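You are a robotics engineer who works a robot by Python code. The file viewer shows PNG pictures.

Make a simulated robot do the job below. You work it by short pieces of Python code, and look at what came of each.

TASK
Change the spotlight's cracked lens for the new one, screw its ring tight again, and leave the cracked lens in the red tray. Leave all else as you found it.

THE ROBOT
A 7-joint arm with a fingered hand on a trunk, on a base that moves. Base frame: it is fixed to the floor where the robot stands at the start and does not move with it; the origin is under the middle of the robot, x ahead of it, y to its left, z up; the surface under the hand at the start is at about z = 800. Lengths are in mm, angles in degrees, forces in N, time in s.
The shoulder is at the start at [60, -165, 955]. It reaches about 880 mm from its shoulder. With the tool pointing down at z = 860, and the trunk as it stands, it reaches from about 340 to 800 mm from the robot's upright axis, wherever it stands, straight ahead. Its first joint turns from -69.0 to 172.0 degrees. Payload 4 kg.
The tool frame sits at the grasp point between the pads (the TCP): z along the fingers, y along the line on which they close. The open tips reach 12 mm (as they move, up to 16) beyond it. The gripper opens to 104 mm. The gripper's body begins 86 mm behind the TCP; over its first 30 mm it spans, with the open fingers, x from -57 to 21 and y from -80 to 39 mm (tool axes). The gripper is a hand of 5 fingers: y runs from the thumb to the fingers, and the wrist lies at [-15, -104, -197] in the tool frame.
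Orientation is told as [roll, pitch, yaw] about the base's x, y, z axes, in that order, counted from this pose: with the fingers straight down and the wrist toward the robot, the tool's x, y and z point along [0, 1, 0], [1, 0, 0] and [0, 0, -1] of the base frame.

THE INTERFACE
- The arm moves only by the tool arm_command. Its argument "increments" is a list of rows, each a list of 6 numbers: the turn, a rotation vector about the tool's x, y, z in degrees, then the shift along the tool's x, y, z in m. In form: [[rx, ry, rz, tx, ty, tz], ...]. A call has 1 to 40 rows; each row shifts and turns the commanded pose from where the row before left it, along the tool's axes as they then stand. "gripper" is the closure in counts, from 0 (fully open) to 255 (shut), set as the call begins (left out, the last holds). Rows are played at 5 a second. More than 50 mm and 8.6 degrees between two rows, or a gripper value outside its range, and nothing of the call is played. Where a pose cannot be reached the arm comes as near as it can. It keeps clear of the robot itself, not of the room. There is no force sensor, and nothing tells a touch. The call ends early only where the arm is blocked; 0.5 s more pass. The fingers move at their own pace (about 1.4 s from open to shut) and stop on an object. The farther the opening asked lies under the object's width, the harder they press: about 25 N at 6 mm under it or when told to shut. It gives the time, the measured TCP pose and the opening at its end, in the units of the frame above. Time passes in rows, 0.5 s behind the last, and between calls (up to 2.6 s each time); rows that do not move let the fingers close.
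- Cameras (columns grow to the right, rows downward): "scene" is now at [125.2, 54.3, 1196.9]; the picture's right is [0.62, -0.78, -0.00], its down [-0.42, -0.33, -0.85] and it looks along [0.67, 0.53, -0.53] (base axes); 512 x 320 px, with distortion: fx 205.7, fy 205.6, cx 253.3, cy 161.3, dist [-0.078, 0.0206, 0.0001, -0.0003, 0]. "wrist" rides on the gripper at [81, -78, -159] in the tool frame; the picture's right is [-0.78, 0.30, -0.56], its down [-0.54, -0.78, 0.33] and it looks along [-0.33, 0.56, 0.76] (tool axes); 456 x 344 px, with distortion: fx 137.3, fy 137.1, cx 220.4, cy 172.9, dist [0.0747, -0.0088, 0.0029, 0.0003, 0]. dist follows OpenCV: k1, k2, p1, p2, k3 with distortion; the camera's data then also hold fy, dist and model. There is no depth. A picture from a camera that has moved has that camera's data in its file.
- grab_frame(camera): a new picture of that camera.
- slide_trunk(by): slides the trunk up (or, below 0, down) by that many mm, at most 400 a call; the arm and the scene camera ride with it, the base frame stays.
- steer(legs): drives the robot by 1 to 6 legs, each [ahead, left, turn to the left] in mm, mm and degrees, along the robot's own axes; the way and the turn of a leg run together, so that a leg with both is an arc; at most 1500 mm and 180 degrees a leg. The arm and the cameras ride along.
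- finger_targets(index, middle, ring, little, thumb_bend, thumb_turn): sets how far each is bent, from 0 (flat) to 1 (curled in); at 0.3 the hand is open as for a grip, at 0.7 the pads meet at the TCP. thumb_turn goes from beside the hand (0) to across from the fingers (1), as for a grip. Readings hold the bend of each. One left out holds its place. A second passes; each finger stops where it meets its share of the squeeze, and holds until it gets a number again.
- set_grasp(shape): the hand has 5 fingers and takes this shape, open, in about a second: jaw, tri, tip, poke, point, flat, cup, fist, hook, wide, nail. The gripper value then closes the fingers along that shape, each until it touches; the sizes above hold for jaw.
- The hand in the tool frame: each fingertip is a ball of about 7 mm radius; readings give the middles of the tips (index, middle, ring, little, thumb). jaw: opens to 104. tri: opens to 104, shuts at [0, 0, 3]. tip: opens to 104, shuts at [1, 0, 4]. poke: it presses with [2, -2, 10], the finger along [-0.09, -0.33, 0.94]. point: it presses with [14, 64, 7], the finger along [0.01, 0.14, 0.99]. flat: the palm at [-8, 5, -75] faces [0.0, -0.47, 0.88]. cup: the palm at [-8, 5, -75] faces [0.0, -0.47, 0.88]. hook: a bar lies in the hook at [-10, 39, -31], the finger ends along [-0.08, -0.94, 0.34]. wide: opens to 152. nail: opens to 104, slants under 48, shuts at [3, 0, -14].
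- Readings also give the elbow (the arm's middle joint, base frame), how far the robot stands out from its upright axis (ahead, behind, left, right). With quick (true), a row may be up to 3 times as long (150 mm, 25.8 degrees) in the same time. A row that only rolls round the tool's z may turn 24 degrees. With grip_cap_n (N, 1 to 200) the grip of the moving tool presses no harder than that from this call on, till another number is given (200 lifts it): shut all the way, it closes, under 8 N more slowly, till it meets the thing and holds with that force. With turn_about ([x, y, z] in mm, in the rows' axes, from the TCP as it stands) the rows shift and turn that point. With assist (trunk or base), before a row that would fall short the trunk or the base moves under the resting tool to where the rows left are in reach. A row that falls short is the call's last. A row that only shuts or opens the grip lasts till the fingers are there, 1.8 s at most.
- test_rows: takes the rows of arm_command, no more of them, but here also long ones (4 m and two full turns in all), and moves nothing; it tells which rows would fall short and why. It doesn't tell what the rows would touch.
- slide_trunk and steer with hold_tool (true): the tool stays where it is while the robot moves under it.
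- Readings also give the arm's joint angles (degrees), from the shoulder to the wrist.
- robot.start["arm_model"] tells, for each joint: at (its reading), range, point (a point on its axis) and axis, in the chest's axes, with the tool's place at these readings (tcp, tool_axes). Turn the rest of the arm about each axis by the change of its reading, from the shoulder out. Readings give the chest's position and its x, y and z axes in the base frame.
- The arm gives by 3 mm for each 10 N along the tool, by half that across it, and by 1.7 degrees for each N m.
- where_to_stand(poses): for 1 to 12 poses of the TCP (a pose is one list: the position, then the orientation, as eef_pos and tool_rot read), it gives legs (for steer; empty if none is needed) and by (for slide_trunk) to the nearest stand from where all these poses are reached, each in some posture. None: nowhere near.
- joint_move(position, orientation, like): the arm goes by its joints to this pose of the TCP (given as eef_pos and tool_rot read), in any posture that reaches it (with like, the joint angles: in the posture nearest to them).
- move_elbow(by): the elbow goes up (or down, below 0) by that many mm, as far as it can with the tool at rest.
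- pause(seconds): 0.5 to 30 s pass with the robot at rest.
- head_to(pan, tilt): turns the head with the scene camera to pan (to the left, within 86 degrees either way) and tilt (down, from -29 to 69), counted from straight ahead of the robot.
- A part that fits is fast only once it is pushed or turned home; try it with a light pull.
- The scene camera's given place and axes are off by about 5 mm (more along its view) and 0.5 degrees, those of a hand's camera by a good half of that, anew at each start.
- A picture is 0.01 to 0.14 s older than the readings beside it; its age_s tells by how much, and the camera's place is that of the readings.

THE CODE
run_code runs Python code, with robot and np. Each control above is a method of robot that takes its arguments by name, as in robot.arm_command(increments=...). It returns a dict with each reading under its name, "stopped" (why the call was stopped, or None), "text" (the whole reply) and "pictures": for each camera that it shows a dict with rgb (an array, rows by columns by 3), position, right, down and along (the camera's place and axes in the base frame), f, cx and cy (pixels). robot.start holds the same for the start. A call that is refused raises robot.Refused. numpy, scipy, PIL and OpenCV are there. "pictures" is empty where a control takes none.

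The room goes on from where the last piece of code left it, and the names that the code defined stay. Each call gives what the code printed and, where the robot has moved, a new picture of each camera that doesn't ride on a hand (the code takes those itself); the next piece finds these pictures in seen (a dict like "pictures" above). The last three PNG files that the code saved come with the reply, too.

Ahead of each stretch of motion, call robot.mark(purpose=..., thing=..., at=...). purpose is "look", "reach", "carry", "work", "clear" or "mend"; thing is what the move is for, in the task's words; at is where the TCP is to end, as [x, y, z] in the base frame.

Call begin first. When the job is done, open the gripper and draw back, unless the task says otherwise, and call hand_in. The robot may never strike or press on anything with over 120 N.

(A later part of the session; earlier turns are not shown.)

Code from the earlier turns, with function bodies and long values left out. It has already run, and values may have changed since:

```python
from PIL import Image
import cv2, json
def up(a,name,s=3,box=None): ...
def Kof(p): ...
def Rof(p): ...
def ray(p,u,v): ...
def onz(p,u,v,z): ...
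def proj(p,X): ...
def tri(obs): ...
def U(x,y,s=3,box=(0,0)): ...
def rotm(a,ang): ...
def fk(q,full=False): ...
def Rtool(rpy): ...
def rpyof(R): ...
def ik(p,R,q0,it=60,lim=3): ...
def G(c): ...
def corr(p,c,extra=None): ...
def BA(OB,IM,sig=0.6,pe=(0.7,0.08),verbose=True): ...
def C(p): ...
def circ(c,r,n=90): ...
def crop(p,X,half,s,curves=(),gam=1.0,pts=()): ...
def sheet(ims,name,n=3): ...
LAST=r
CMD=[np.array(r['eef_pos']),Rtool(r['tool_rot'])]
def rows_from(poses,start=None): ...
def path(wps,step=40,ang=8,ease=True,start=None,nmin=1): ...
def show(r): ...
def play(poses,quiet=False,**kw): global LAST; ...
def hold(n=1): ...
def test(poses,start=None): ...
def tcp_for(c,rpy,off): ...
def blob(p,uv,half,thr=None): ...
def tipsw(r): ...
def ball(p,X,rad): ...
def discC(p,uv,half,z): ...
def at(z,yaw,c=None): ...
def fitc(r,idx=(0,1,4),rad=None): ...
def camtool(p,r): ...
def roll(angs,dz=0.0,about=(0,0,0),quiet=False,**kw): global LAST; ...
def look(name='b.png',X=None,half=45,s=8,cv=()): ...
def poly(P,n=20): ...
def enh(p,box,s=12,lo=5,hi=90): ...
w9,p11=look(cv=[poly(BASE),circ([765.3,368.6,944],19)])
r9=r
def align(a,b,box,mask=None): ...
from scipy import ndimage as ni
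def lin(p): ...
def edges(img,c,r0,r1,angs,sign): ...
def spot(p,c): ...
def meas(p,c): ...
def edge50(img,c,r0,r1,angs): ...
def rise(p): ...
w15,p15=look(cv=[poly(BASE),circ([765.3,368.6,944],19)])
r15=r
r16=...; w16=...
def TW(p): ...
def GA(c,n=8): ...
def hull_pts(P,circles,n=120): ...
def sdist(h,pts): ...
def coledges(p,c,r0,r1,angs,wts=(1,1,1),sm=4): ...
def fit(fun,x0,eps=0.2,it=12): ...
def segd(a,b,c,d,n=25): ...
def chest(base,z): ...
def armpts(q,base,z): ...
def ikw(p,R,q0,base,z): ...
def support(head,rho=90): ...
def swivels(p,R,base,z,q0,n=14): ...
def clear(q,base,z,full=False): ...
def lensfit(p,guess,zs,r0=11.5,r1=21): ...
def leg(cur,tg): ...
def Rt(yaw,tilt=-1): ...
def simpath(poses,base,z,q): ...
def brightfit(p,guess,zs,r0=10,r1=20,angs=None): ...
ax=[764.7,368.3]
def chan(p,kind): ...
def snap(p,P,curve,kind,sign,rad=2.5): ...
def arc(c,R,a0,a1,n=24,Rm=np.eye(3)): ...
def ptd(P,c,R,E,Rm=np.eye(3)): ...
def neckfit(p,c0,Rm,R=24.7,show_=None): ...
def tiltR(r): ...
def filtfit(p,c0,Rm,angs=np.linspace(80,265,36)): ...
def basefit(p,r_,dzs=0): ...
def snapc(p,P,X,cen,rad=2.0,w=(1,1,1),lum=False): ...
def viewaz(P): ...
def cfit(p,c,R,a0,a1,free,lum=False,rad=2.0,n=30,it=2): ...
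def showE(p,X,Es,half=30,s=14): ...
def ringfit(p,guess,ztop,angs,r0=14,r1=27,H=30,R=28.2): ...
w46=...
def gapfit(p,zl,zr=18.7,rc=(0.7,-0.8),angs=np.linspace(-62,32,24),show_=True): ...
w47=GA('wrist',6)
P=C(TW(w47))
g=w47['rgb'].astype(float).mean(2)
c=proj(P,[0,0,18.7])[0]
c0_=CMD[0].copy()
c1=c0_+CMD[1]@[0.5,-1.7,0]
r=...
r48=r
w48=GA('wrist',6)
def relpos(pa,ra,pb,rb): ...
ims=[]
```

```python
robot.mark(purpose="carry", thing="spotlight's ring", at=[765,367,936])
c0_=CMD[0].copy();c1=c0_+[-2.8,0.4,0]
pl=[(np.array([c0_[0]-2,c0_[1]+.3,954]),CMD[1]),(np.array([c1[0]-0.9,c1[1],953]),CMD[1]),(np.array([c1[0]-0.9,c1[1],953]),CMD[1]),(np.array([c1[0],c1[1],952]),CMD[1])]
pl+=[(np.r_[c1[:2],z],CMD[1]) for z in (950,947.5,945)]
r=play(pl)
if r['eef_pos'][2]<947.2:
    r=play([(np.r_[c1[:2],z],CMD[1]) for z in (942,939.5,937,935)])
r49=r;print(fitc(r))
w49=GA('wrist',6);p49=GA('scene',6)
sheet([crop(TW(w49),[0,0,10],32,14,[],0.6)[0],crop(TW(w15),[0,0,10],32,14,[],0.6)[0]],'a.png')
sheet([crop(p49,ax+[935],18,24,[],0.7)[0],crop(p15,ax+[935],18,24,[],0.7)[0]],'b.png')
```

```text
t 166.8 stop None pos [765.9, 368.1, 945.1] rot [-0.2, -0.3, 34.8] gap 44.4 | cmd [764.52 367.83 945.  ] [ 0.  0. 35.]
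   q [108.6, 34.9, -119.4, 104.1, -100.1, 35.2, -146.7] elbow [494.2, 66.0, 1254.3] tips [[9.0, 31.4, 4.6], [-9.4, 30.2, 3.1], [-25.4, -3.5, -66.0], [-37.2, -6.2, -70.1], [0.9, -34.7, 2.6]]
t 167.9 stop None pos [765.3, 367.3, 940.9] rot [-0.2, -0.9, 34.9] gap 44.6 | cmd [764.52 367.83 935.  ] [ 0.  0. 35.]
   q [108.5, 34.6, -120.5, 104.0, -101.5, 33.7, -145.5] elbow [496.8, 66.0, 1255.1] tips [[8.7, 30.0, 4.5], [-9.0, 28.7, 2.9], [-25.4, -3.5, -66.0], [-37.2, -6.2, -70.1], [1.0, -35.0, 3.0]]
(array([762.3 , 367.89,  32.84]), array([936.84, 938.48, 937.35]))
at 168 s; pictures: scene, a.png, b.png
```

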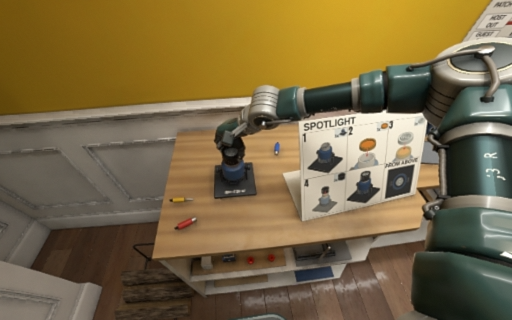

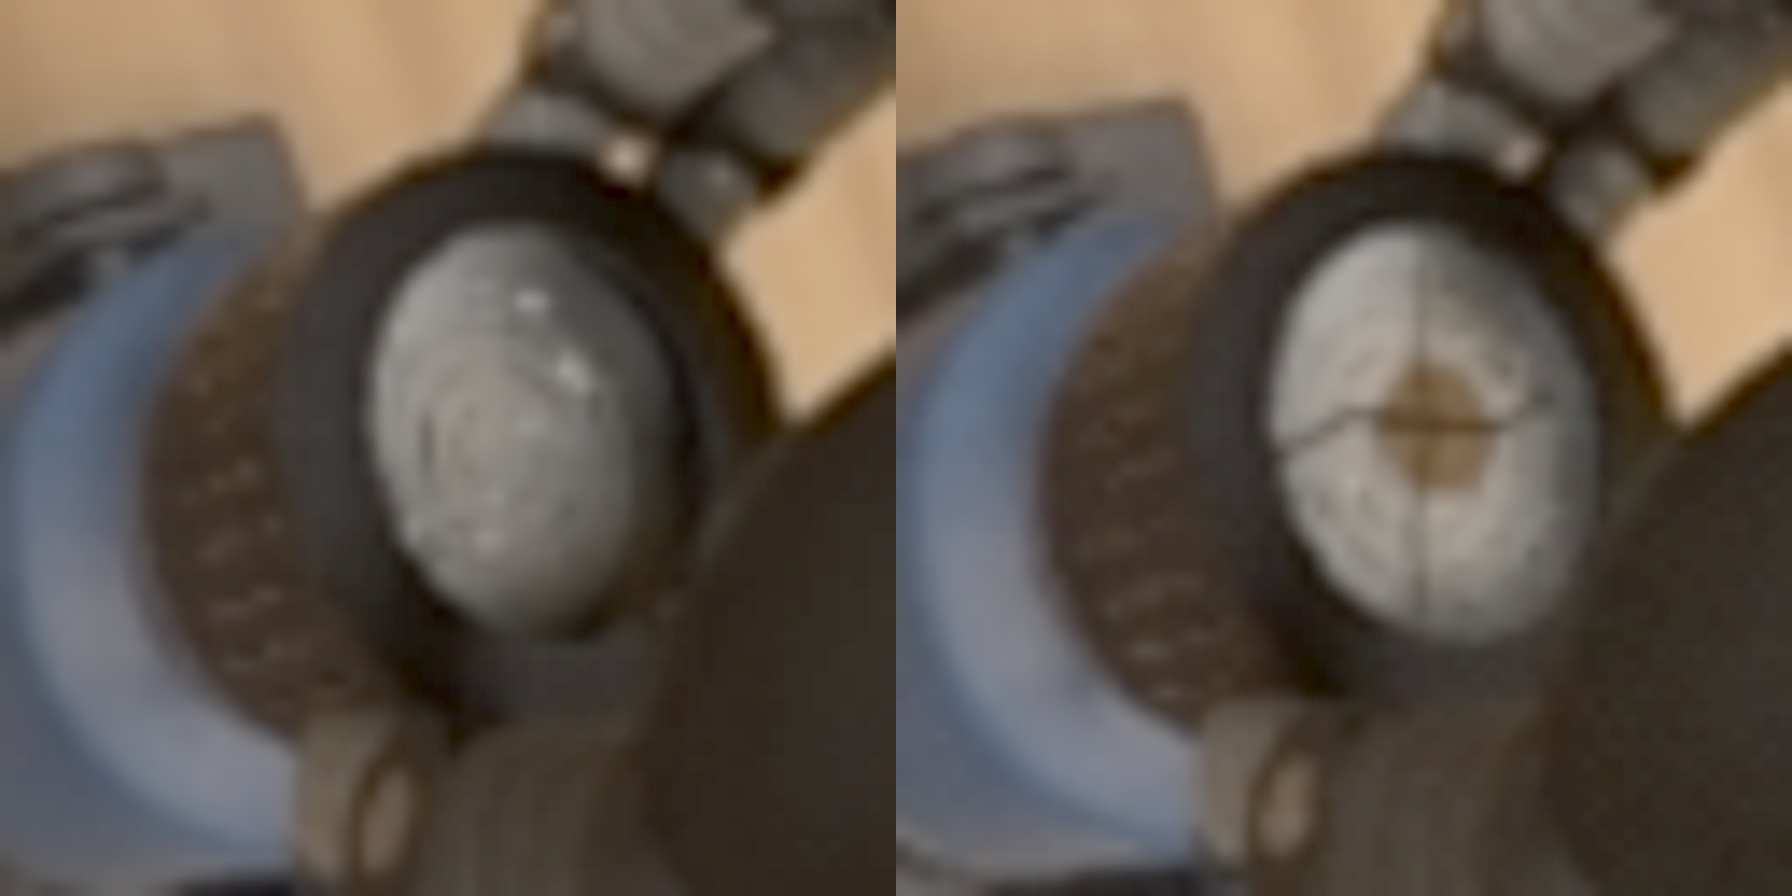

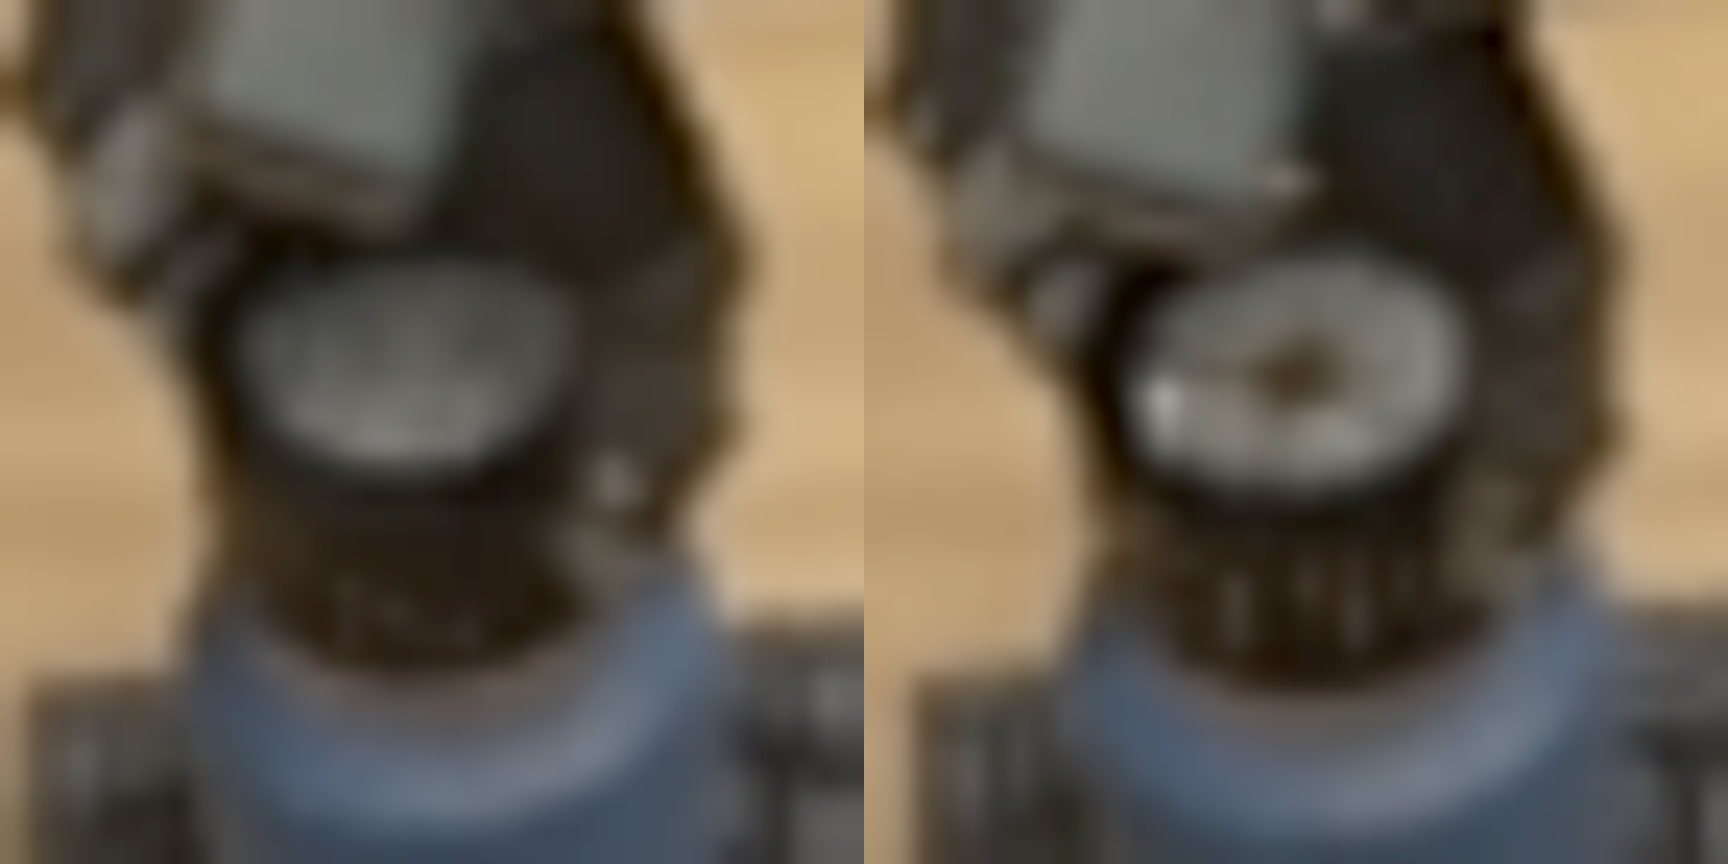

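```python
c0_=CMD[0].copy();c1=c0_+[1.3,0.1,0]
r=play([(np.r_[(c0_*(1-s)+c1*s)[:2],z],CMD[1]) for s,z in ((0,939),(.3,941.3),(1,941),(1,939),(1,937),(1,935))]);r50=r;print(fitc(r))
w50=GA('wrist',6);p50=GA('scene',6)
sheet([crop(TW(w50),[0,0,10],32,14,[],0.6)[0],crop(TW(w15),[0,0,10],32,14,[],0.6)[0]],'a.png')
sheet([crop(p50,ax+[935],18,24,[],0.7)[0],crop(p15,ax+[935],18,24,[],0.7)[0]],'b.png')
```

```text
t 169.4 stop None pos [767.3, 367.5, 935.2] rot [0.0, -0.2, 34.9] gap 43.7 | cmd [765.82 367.93 935.  ] [ 0.  0. 35.]
   q [108.1, 34.3, -120.4, 103.4, -100.6, 33.9, -146.4] elbow [496.2, 67.6, 1253.3] tips [[8.7, 30.0, 4.5], [-7.8, 28.4, 3.3], [-25.4, -3.5, -66.0], [-37.2, -6.2, -70.1], [0.1, -35.1, 2.9]]
(array([763.3 , 369.01,  32.85]), array([930.8 , 932.  , 932.18]))
at 169 s; pictures: scene, a.png, b.png
```

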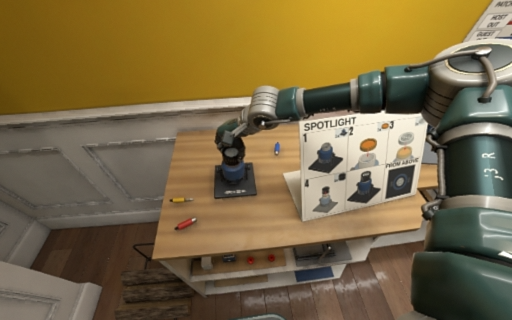

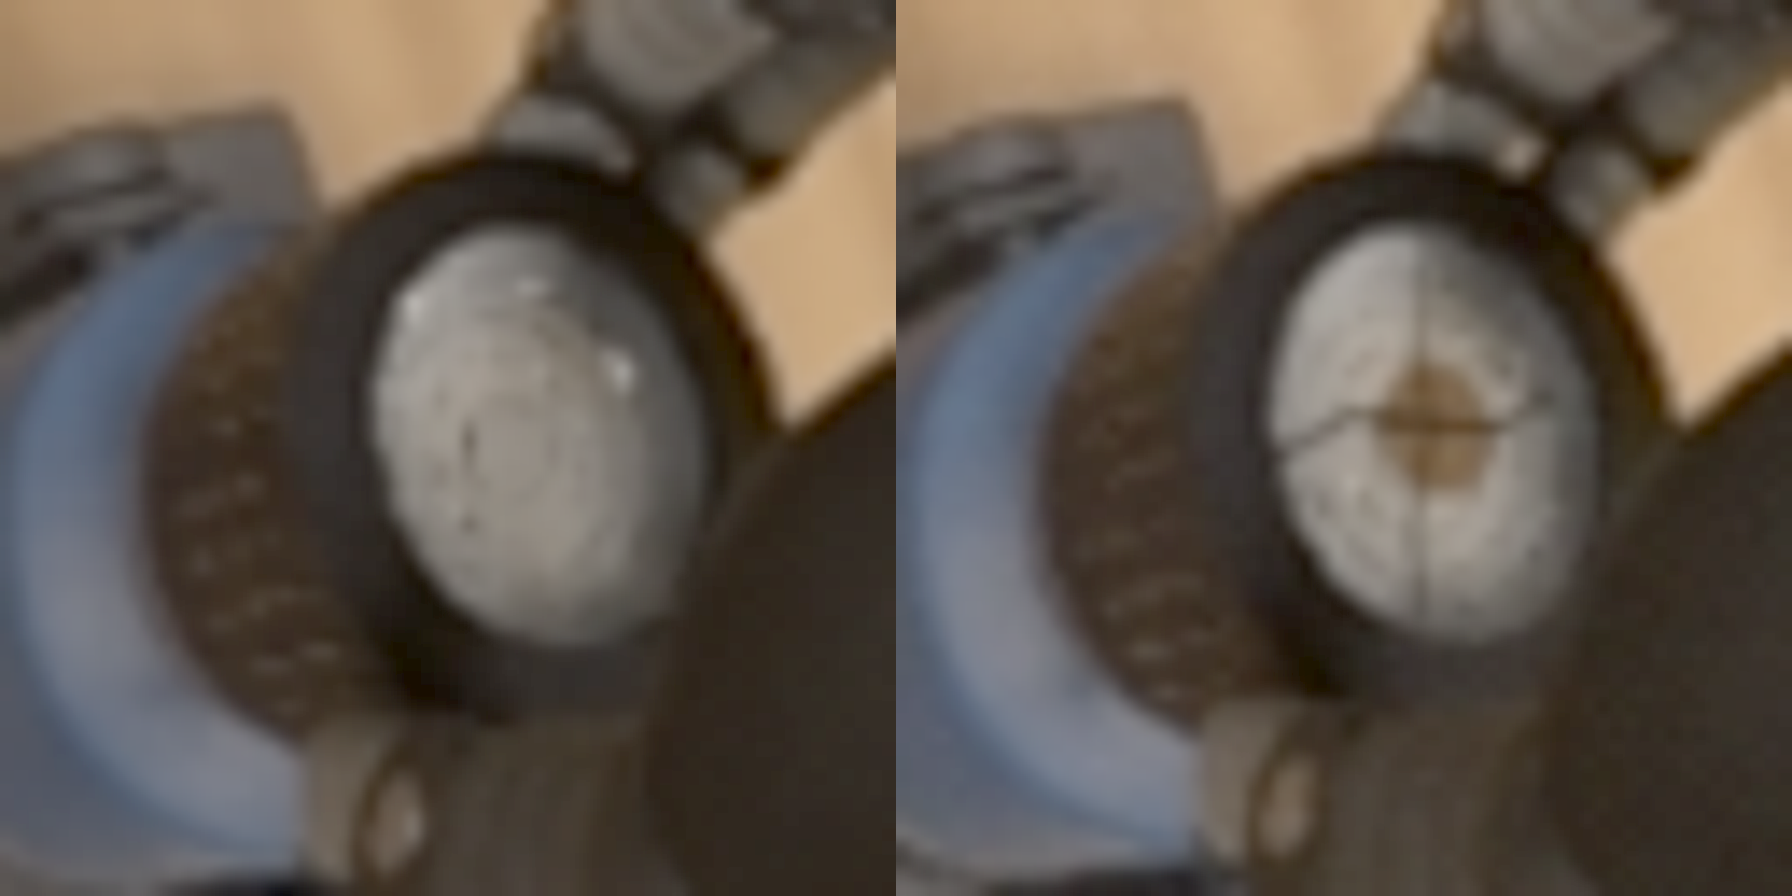

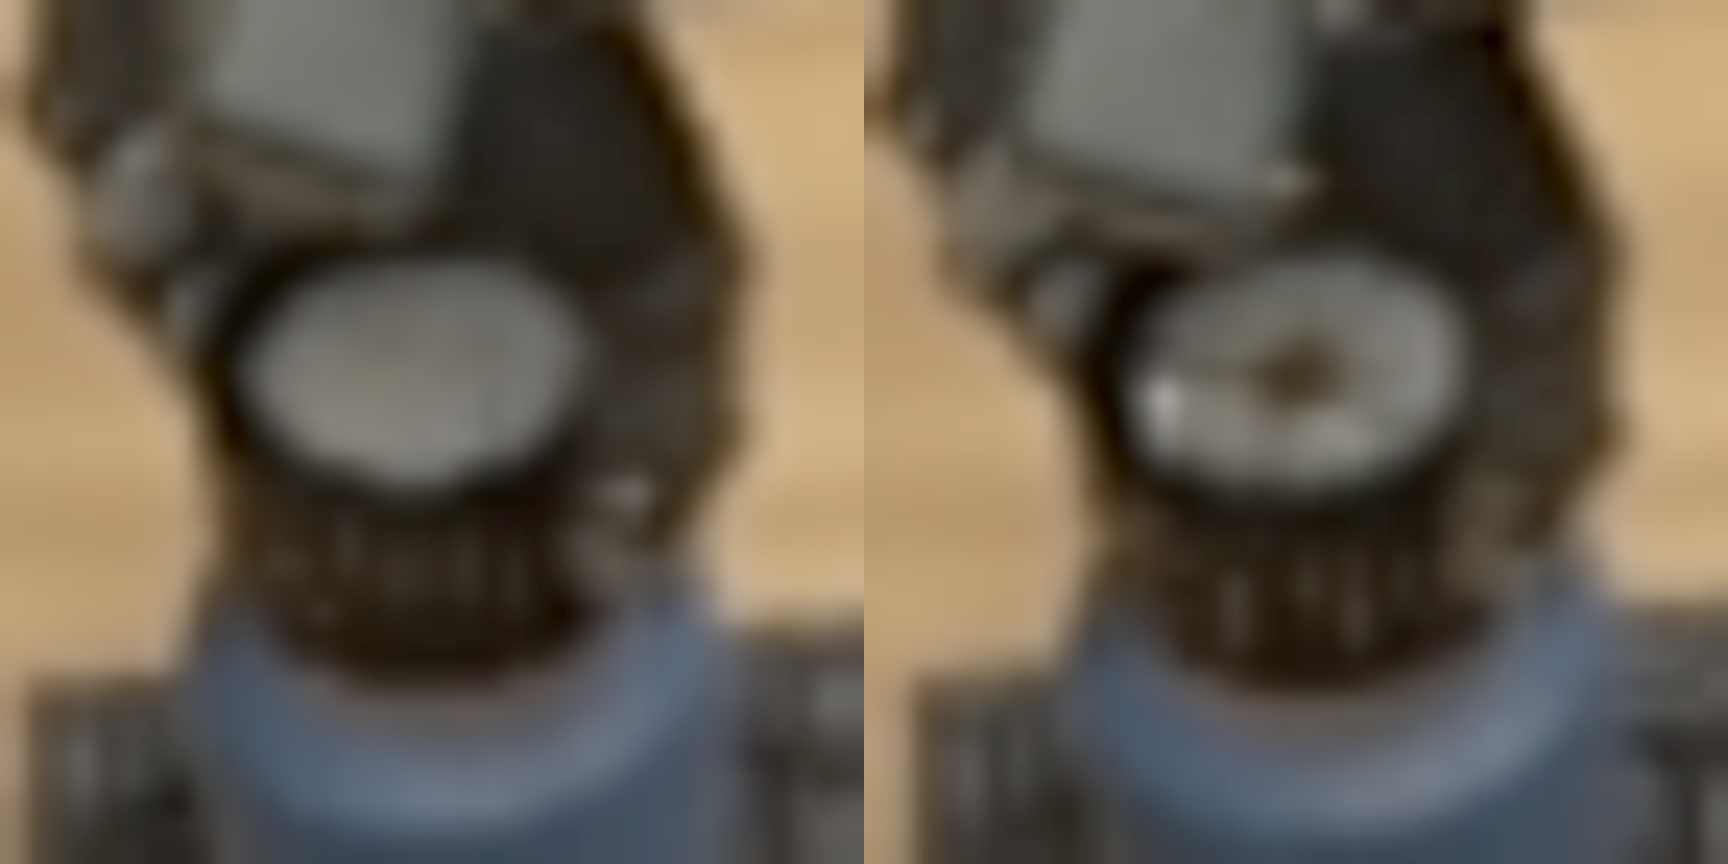

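```python
print(CMD)
p=G('scene'); w=G('wrist')
up(p['rgb'],'a.png',3); up(w['rgb'],'b.png',3)
```

```text
[array([765.82, 367.93, 935.  ]), array([[-0.57,  0.82,  0.  ],
       [ 0.82,  0.57,  0.  ],
       [ 0.  ,  0.  , -1.  ]])]
at 169 s; pictures: a.png, b.png
```

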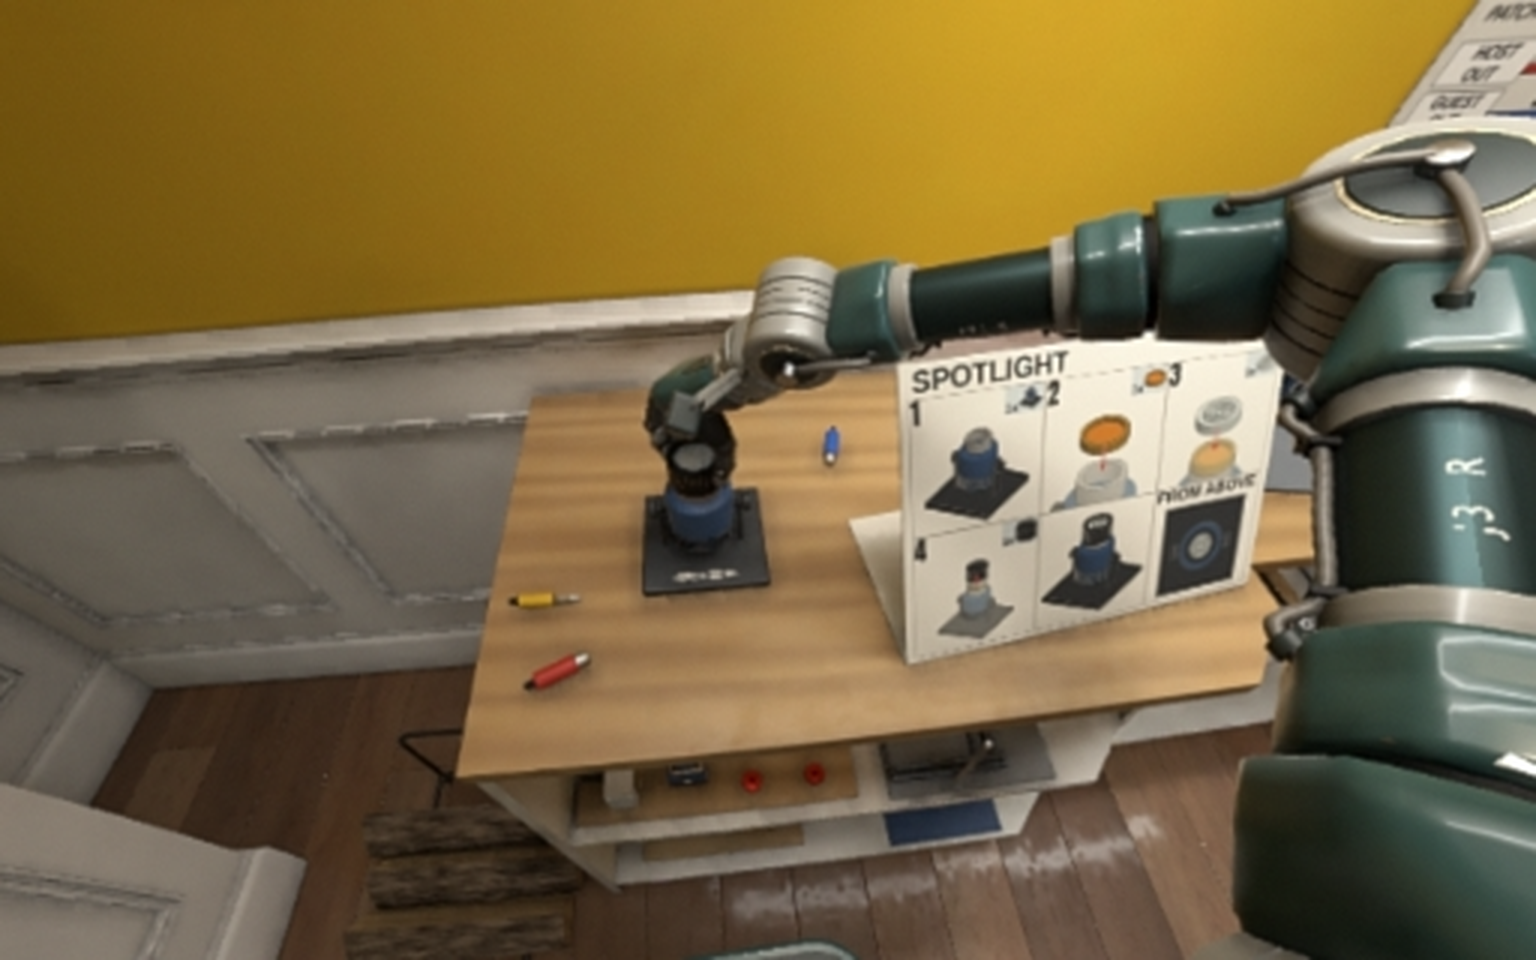

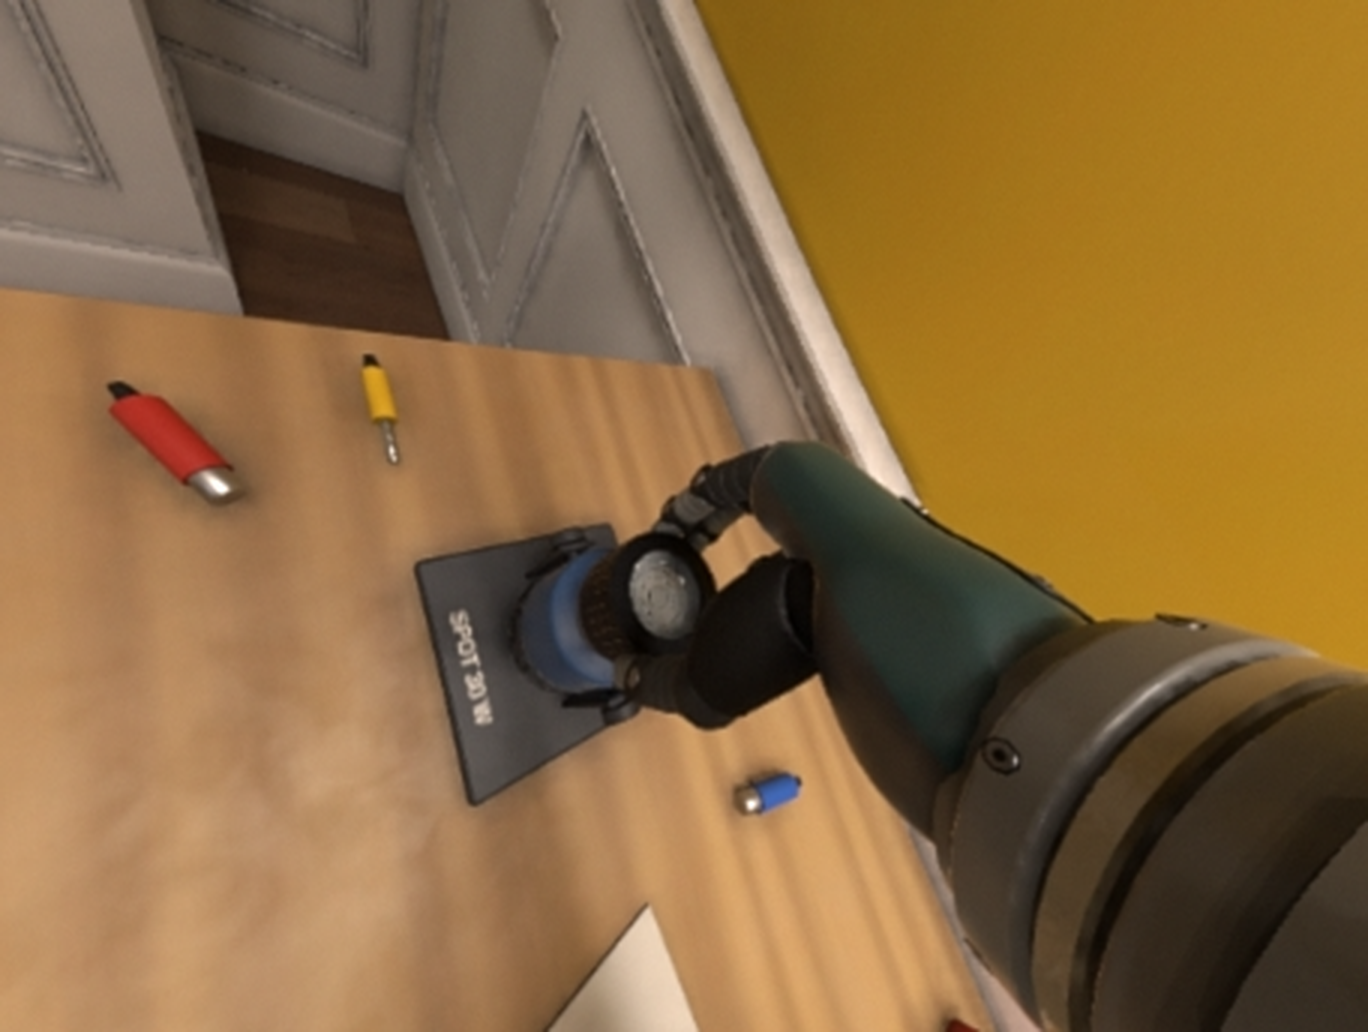

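```python
angs=[-8,-17,-22,-23,-23,-23,-23,-23,-18]
print(sum(angs))
poses=[];ab=np.array([1.5,-2,0]);c0=CMD[0]+CMD[1]@ab;print(c0)
y=35
for i,a in enumerate(angs):
    y+=a;R=Rtool([0,0,y]);poses.append((c0-R@ab+[0,0,-2.5-0.75*(i+1)/9],R))
test(poses)
print(fitc(LAST))
w51,p51=look('b.png')
```

```text
-180
[763.32 368.02 935.  ]
every row is in reach
fingertips at the last pose, as now bent (base frame): [[741.0, 343.0, 927.0], [733.0, 357.0, 928.0], [750.0, 390.0, 997.0], [744.0, 401.0, 1001.0], [789.0, 388.0, 928.0]]
(array([763.3 , 369.01,  32.85]), array([930.8 , 932.  , 932.18]))
at 169 s; pictures: scene, b.png
```

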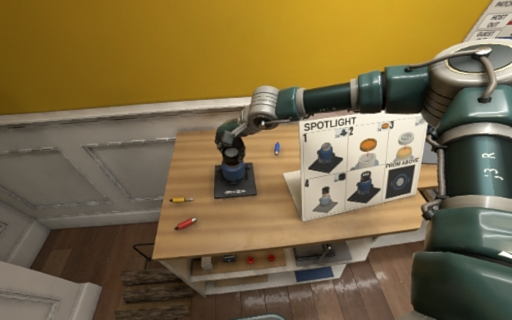

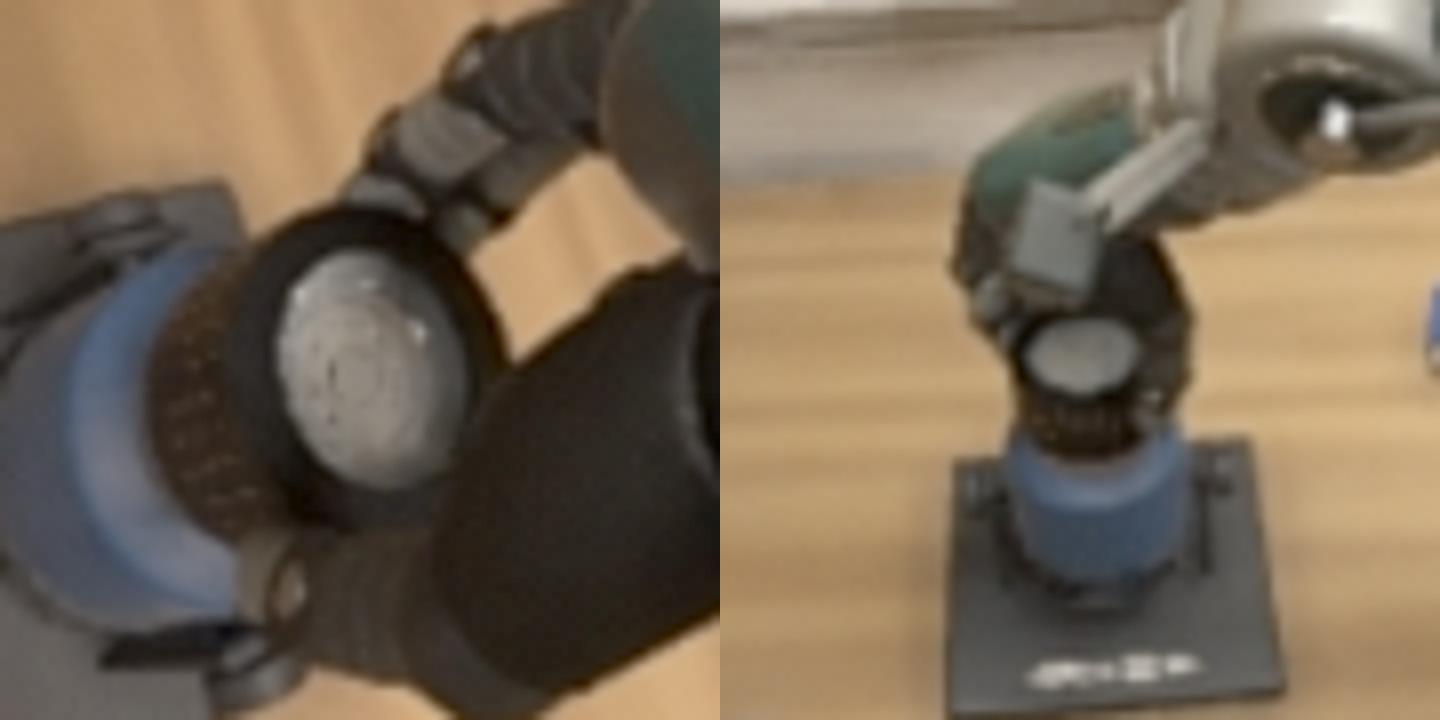

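```python
robot.mark(purpose="work", thing="spotlight's ring", at=[765,368,932])
rows=[[0,0,0,0,0,0.0025]]+[[0,0,-float(a),0,0,0.00075*abs(a)/180] for a in angs]
r=robot.arm_command(increments=rows,turn_about=[1.5,-2,0]);LAST=r
CMD[0],CMD[1]=poses[-1][0].copy(),poses[-1][1].copy()
show(r);print(fitc(r))
w52,p52=look('b.png')
```

```text
t 172.0 stop None pos [760.7, 368.2, 935.4] rot [0.3, 0.1, -145.0] gap 43.7 | cmd [760.82 368.1  931.75] [   0.    0. -145.]
   q [96.5, 0.0, -112.4, 52.7, -67.4, 113.2, 5.9] elbow [586.2, 252.5, 1201.7] tips [[8.0, 30.0, 4.0], [-9.9, 28.6, 3.7], [-25.4, -3.5, -66.0], [-37.2, -6.2, -70.1], [0.1, -35.1, 2.9]]
(array([763.42, 368.23,  32.89]), array([931.39, 931.6 , 932.56]))
at 172 s; pictures: scene, b.png
```

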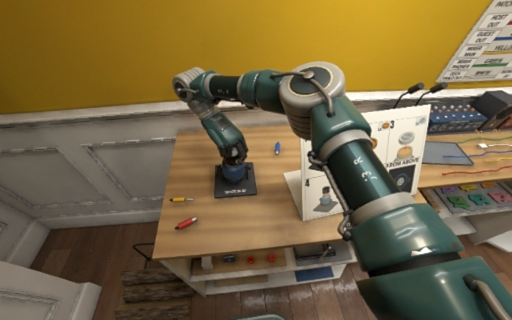

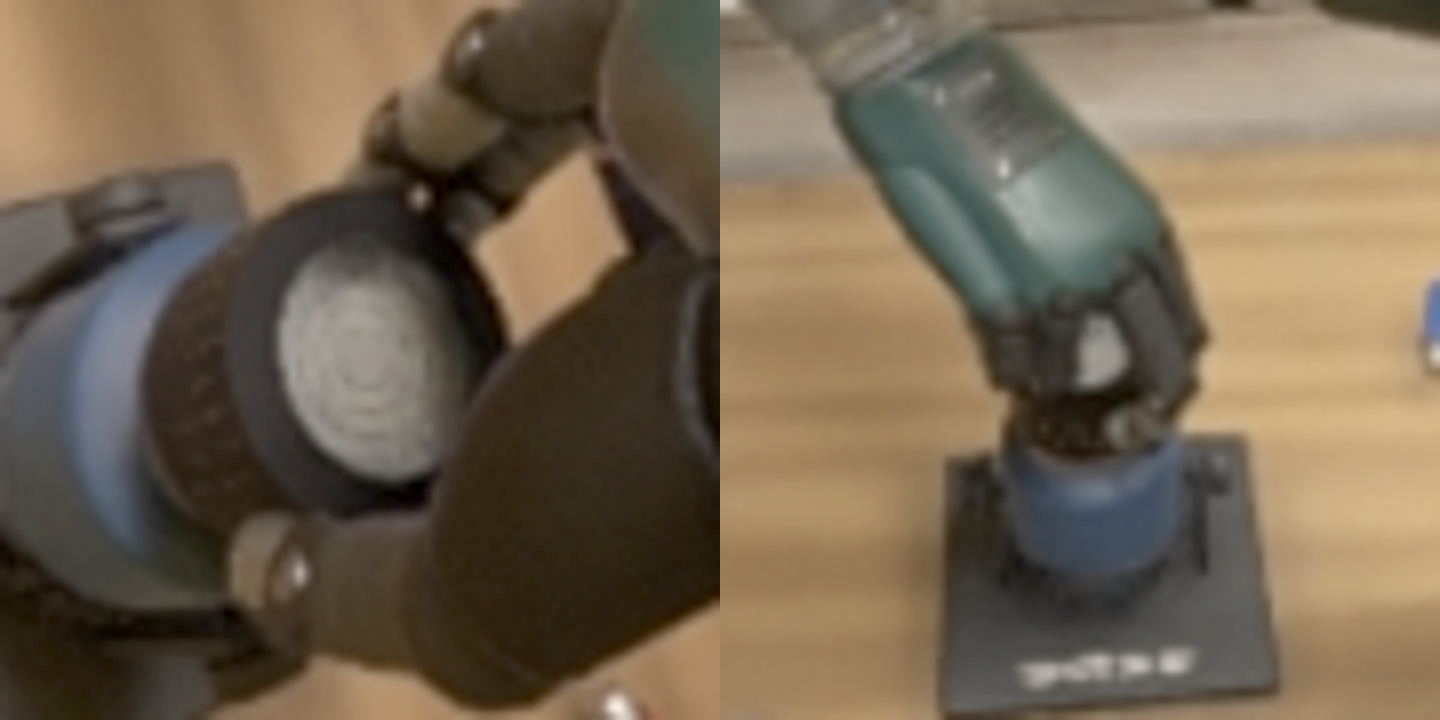

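```python
AX2=np.array([763.6,368.2])
back=[12,22,23,23,23,23,23,19,12]
def regrip(z,yaw1=35,steps=back):
    p0=CMD[0].copy();y=rpyof(CMD[1])[2];tgt=np.array([AX2[0],AX2[1],z])
    tot=sum(steps);ps=hold(2);acc=0
    for a in steps:
        acc+=a;f=acc/tot
        ps.append((p0+(tgt-p0)*min(1,f*1.5),Rtool([0,0,y+(yaw1-y)*f])))
    r=play(ps,gripper=72,quiet=True);wo=r['pictures'].get('wrist')
    r2=play(hold(1),gripper=255,quiet=True)
    return r,r2
r1,r2=regrip(934.0);show(r1);show(r2);print(fitc(r2))
w53,p53=look('b.png')
```

```text
t 175.7 stop None pos [763.7, 367.0, 933.0] rot [-0.2, 0.2, 35.2] gap 74.5 | cmd [763.6 368.2 934. ] [ 0.  0. 35.]
   q [110.5, 32.9, -124.6, 103.9, -100.4, 31.0, -144.8] elbow [498.0, 74.2, 1269.4] tips [[7.9, 43.8, 4.0], [-8.6, 43.4, 3.3], [-24.4, -6.4, -55.9], [-36.4, -7.9, -61.2], [0.4, -45.9, 2.4]]
t 177.4 stop None pos [764.1, 367.0, 933.2] rot [0.0, 0.2, 34.9] gap 46.5 | cmd [763.6 368.2 934. ] [ 0.  0. 35.]
   q [110.5, 32.8, -124.5, 103.8, -100.4, 31.2, -144.5] elbow [498.4, 76.7, 1268.0] tips [[8.9, 31.9, 4.6], [-9.2, 31.6, 4.0], [-24.5, -6.8, -60.7], [-35.8, -6.4, -66.0], [-0.6, -31.2, 3.2]]
(array([764.64, 367.81,  32.13]), array([928.49, 929.09, 930.11]))
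at 177 s; pictures: scene, b.png
```

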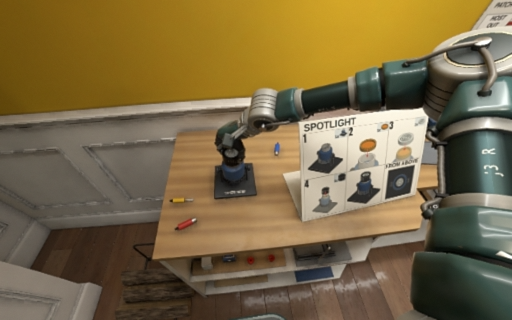

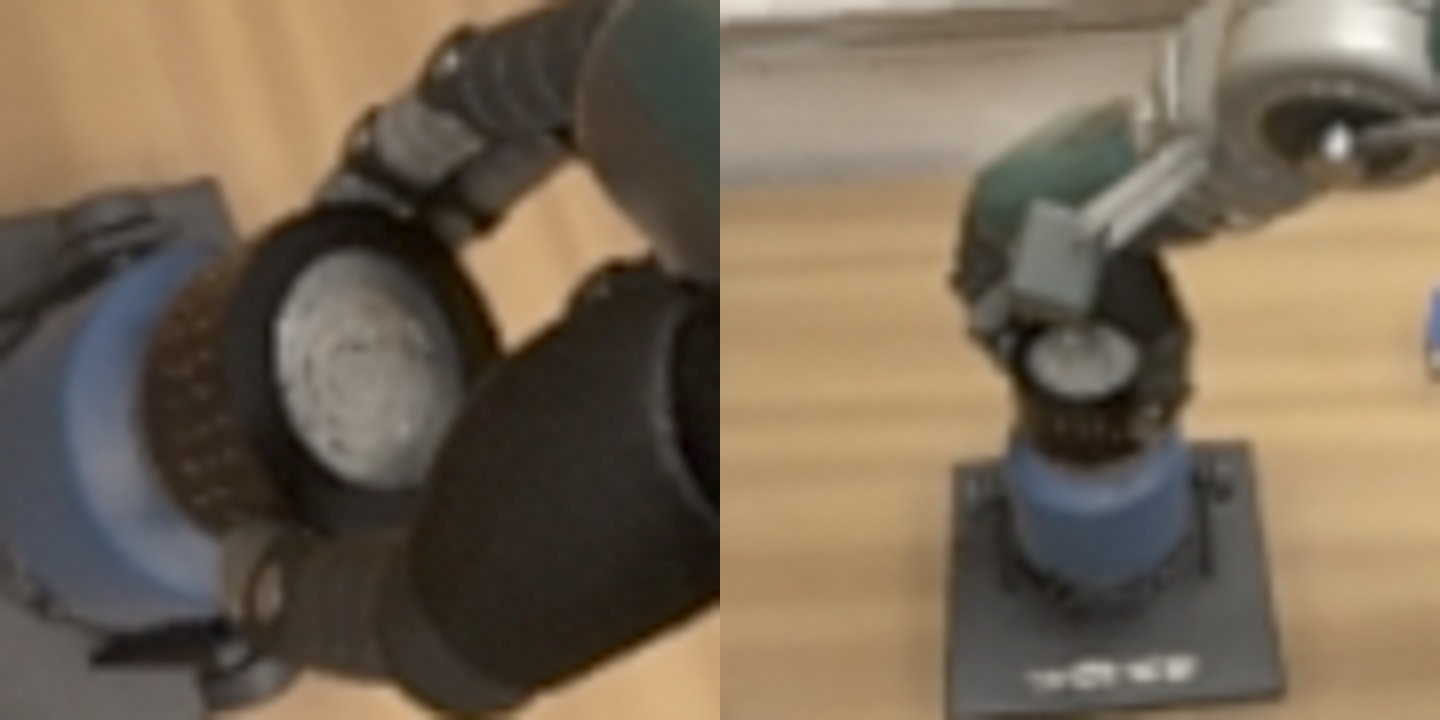

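```python
def stroke(press=2.0,angs=angs):
    tot=abs(sum(angs));ps=[];y=rpyof(CMD[1])[2];p0=CMD[0].copy();acc=0
    for i,a in enumerate(angs):
        y+=a;acc+=abs(a)
        ps.append((p0-[0,0,press*min(1,(i+1)/2)+0.75*acc/180],Rtool([0,0,y])))
    return play(ps,gripper=255,quiet=True)
pA=GA('scene',8);wA=GA('wrist',8)
r=stroke();show(r);print(fitc(r))
w54,p54=look('b.png')
```

```text
t 179.7 stop None pos [765.2, 368.6, 932.7] rot [0.4, -0.2, -144.6] gap 44.6 | cmd [763.6  368.2  931.25] [   0.    0. -145.]
   q [96.2, -0.7, -112.7, 51.5, -67.9, 113.4, 5.1] elbow [585.8, 257.7, 1200.5] tips [[8.7, 30.7, 4.1], [-8.6, 30.7, 4.5], [-25.4, -3.7, -65.6], [-37.0, -6.1, -71.0], [-0.9, -33.2, 3.5]]
(array([765.78, 368.92,  32.54]), array([928.77, 928.25, 929.08]))
at 180 s; pictures: scene, b.png
```

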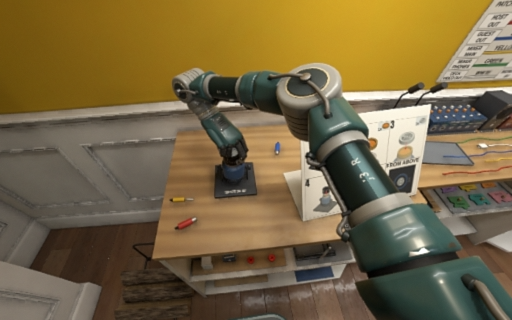

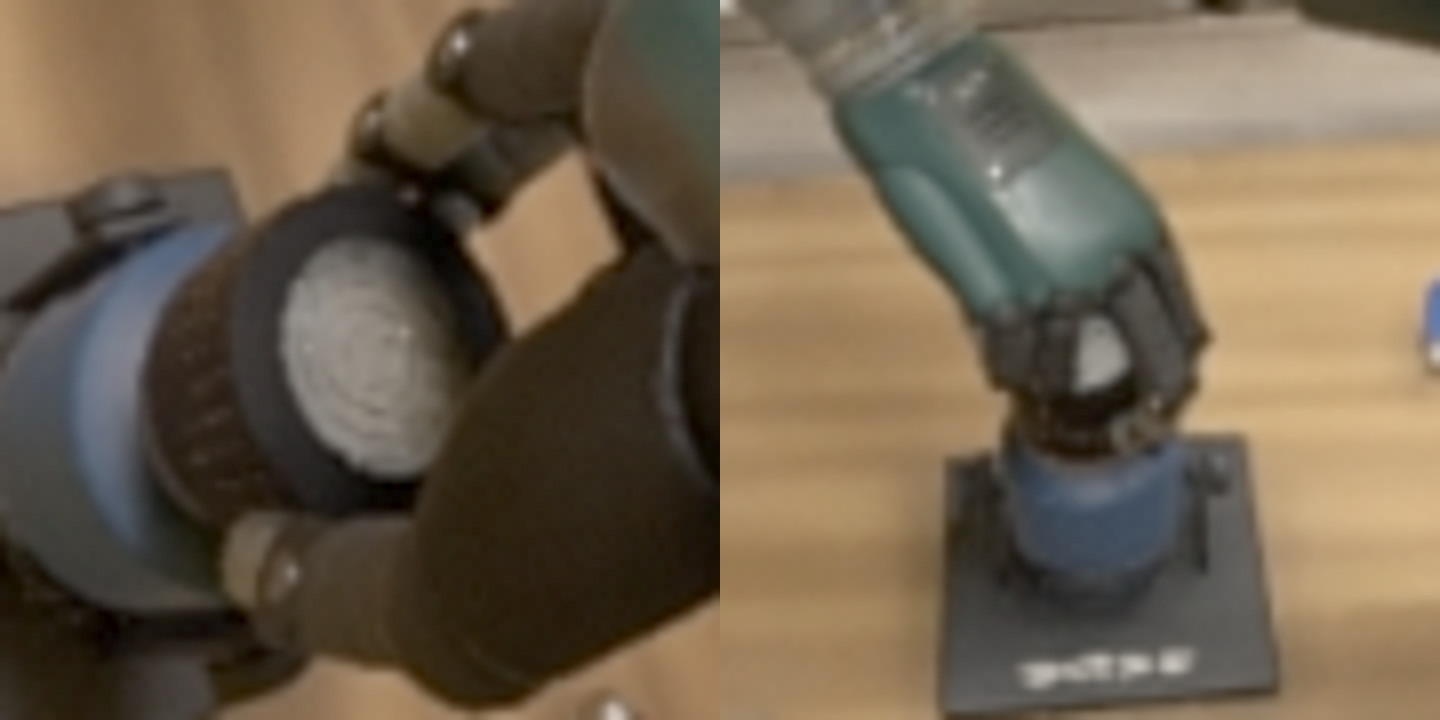

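```python
r1,r2=regrip(934.0);show(r2);print(fitc(r2))
pB=GA('scene',8);wB=GA('wrist',8)
X=np.array([764,368,915.])
sheet([crop(q,X,30,10,(),0.7)[0] for q in (p51,pA,pB)]+[crop(q,X,30,10,(),0.6)[0] for q in (w51,wA,wB)],'b.png')
```

```text
t 185.2 stop None pos [764.2, 367.7, 933.2] rot [0.2, 0.0, 34.9] gap 48.6 | cmd [763.6 368.2 934. ] [ 0.  0. 35.]
   q [110.7, 33.0, -124.6, 104.0, -100.5, 30.9, -144.4] elbow [498.6, 75.2, 1266.1] tips [[8.8, 31.6, 3.9], [-9.5, 32.3, 3.2], [-24.0, -6.6, -59.0], [-35.9, -7.8, -65.9], [0.1, -31.7, 3.1]]
(array([765.71, 366.89,  32.52]), array([929.33, 929.97, 930.1 ]))
at 185 s; pictures: scene, b.png
```

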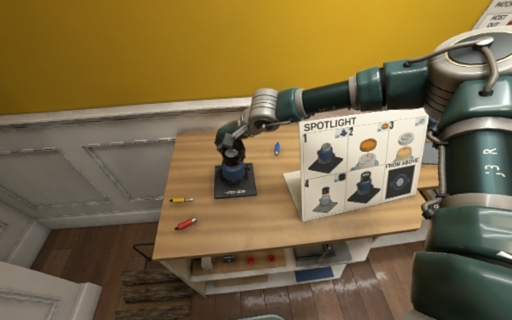

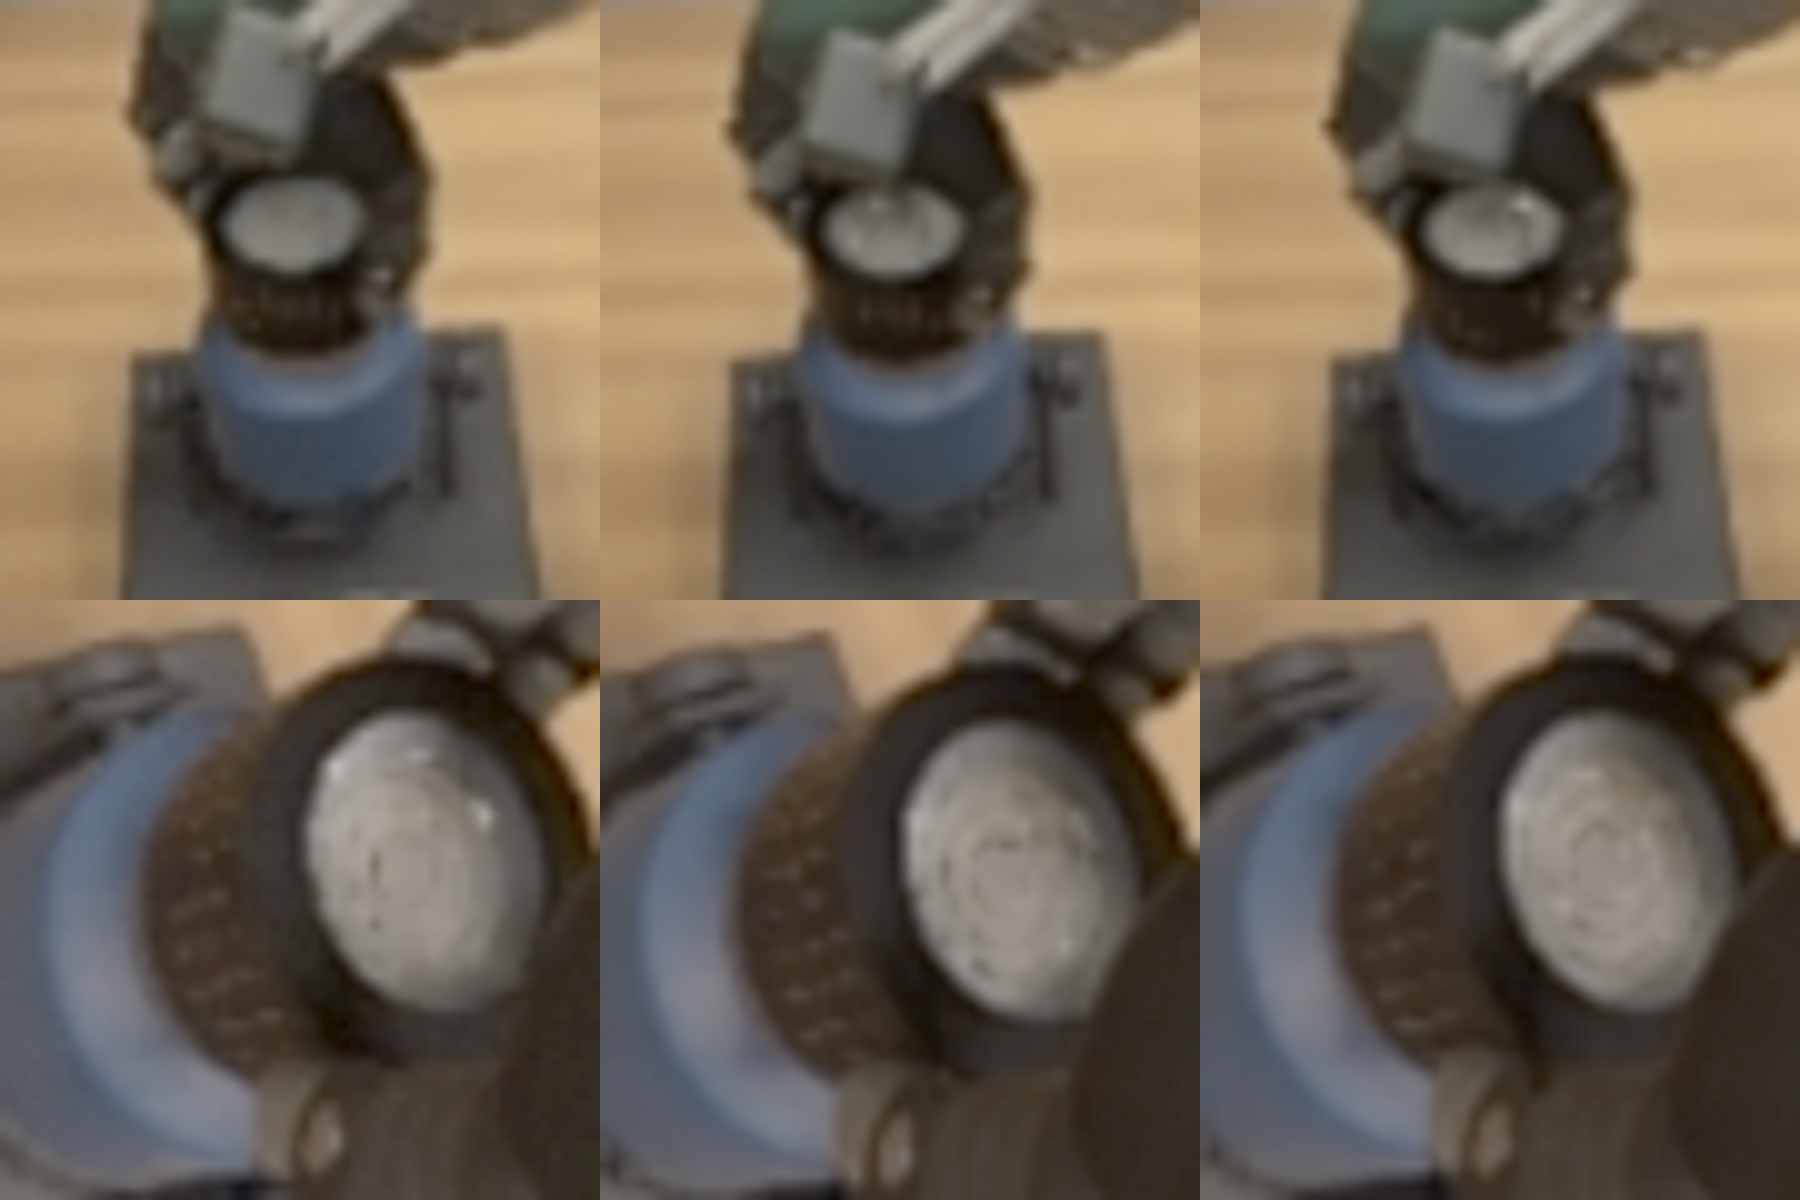

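```python
print(proj(C(pA),np.array([[764,368,946.],[764,368,945.],[736,372,916.],[736,372,915.],[725,372,895]])))
print(proj(C(wA),np.array([[764,368,946.],[764,368,945.],[736,372,916.],[736,372,915.],[725,372,895]])))
def rel(a,b):
    base=align(a,b,(212,178,258,200));top=align(a,b,(224,153,239,160));bot=align(a,b,(226,163,238,170))
    return base,top,bot,round(top[1]-base[1],2),round(bot[1]-base[1],2)
for q in (pA,pB): print(rel(p51,q))
print(rel(pA,pB))
im=np.array(Image.fromarray(wA['rgb']).crop((160,160,260,260)).resize((1000,1000),Image.BICUBIC));im=(255*(im/255.)**.6).astype(np.uint8)
for k in range(0,1000,100): cv2.line(im,(k,0),(k,1000),(0,255,0),1);cv2.line(im,(0,k),(1000,k),(0,255,0),1)
Image.fromarray(im).save('b.png')
```

```text
[[231.54 153.12]
 [231.57 153.35]
 [233.01 166.77]
 [233.03 166.98]
 [234.3  173.85]]
[[223.42 196.2 ]
 [223.   196.35]
 [195.79 207.12]
 [195.48 207.23]
 [183.35 213.17]]
([0.1, 0.35, 0.96], [0.26, 0.55, 0.99], [-0.2, 0.67, 0.99], 0.2, 0.32)
([0.21, 0.19, 0.98], [0.05, 0.57, 0.99], [-0.21, 0.7, 0.99], 0.38, 0.51)
([-0.03, -0.15, 0.99], [-0.21, -0.02, 0.99], [0.02, 0.09, 1.0], 0.13, 0.24)
at 185 s; pictures: b.png
```

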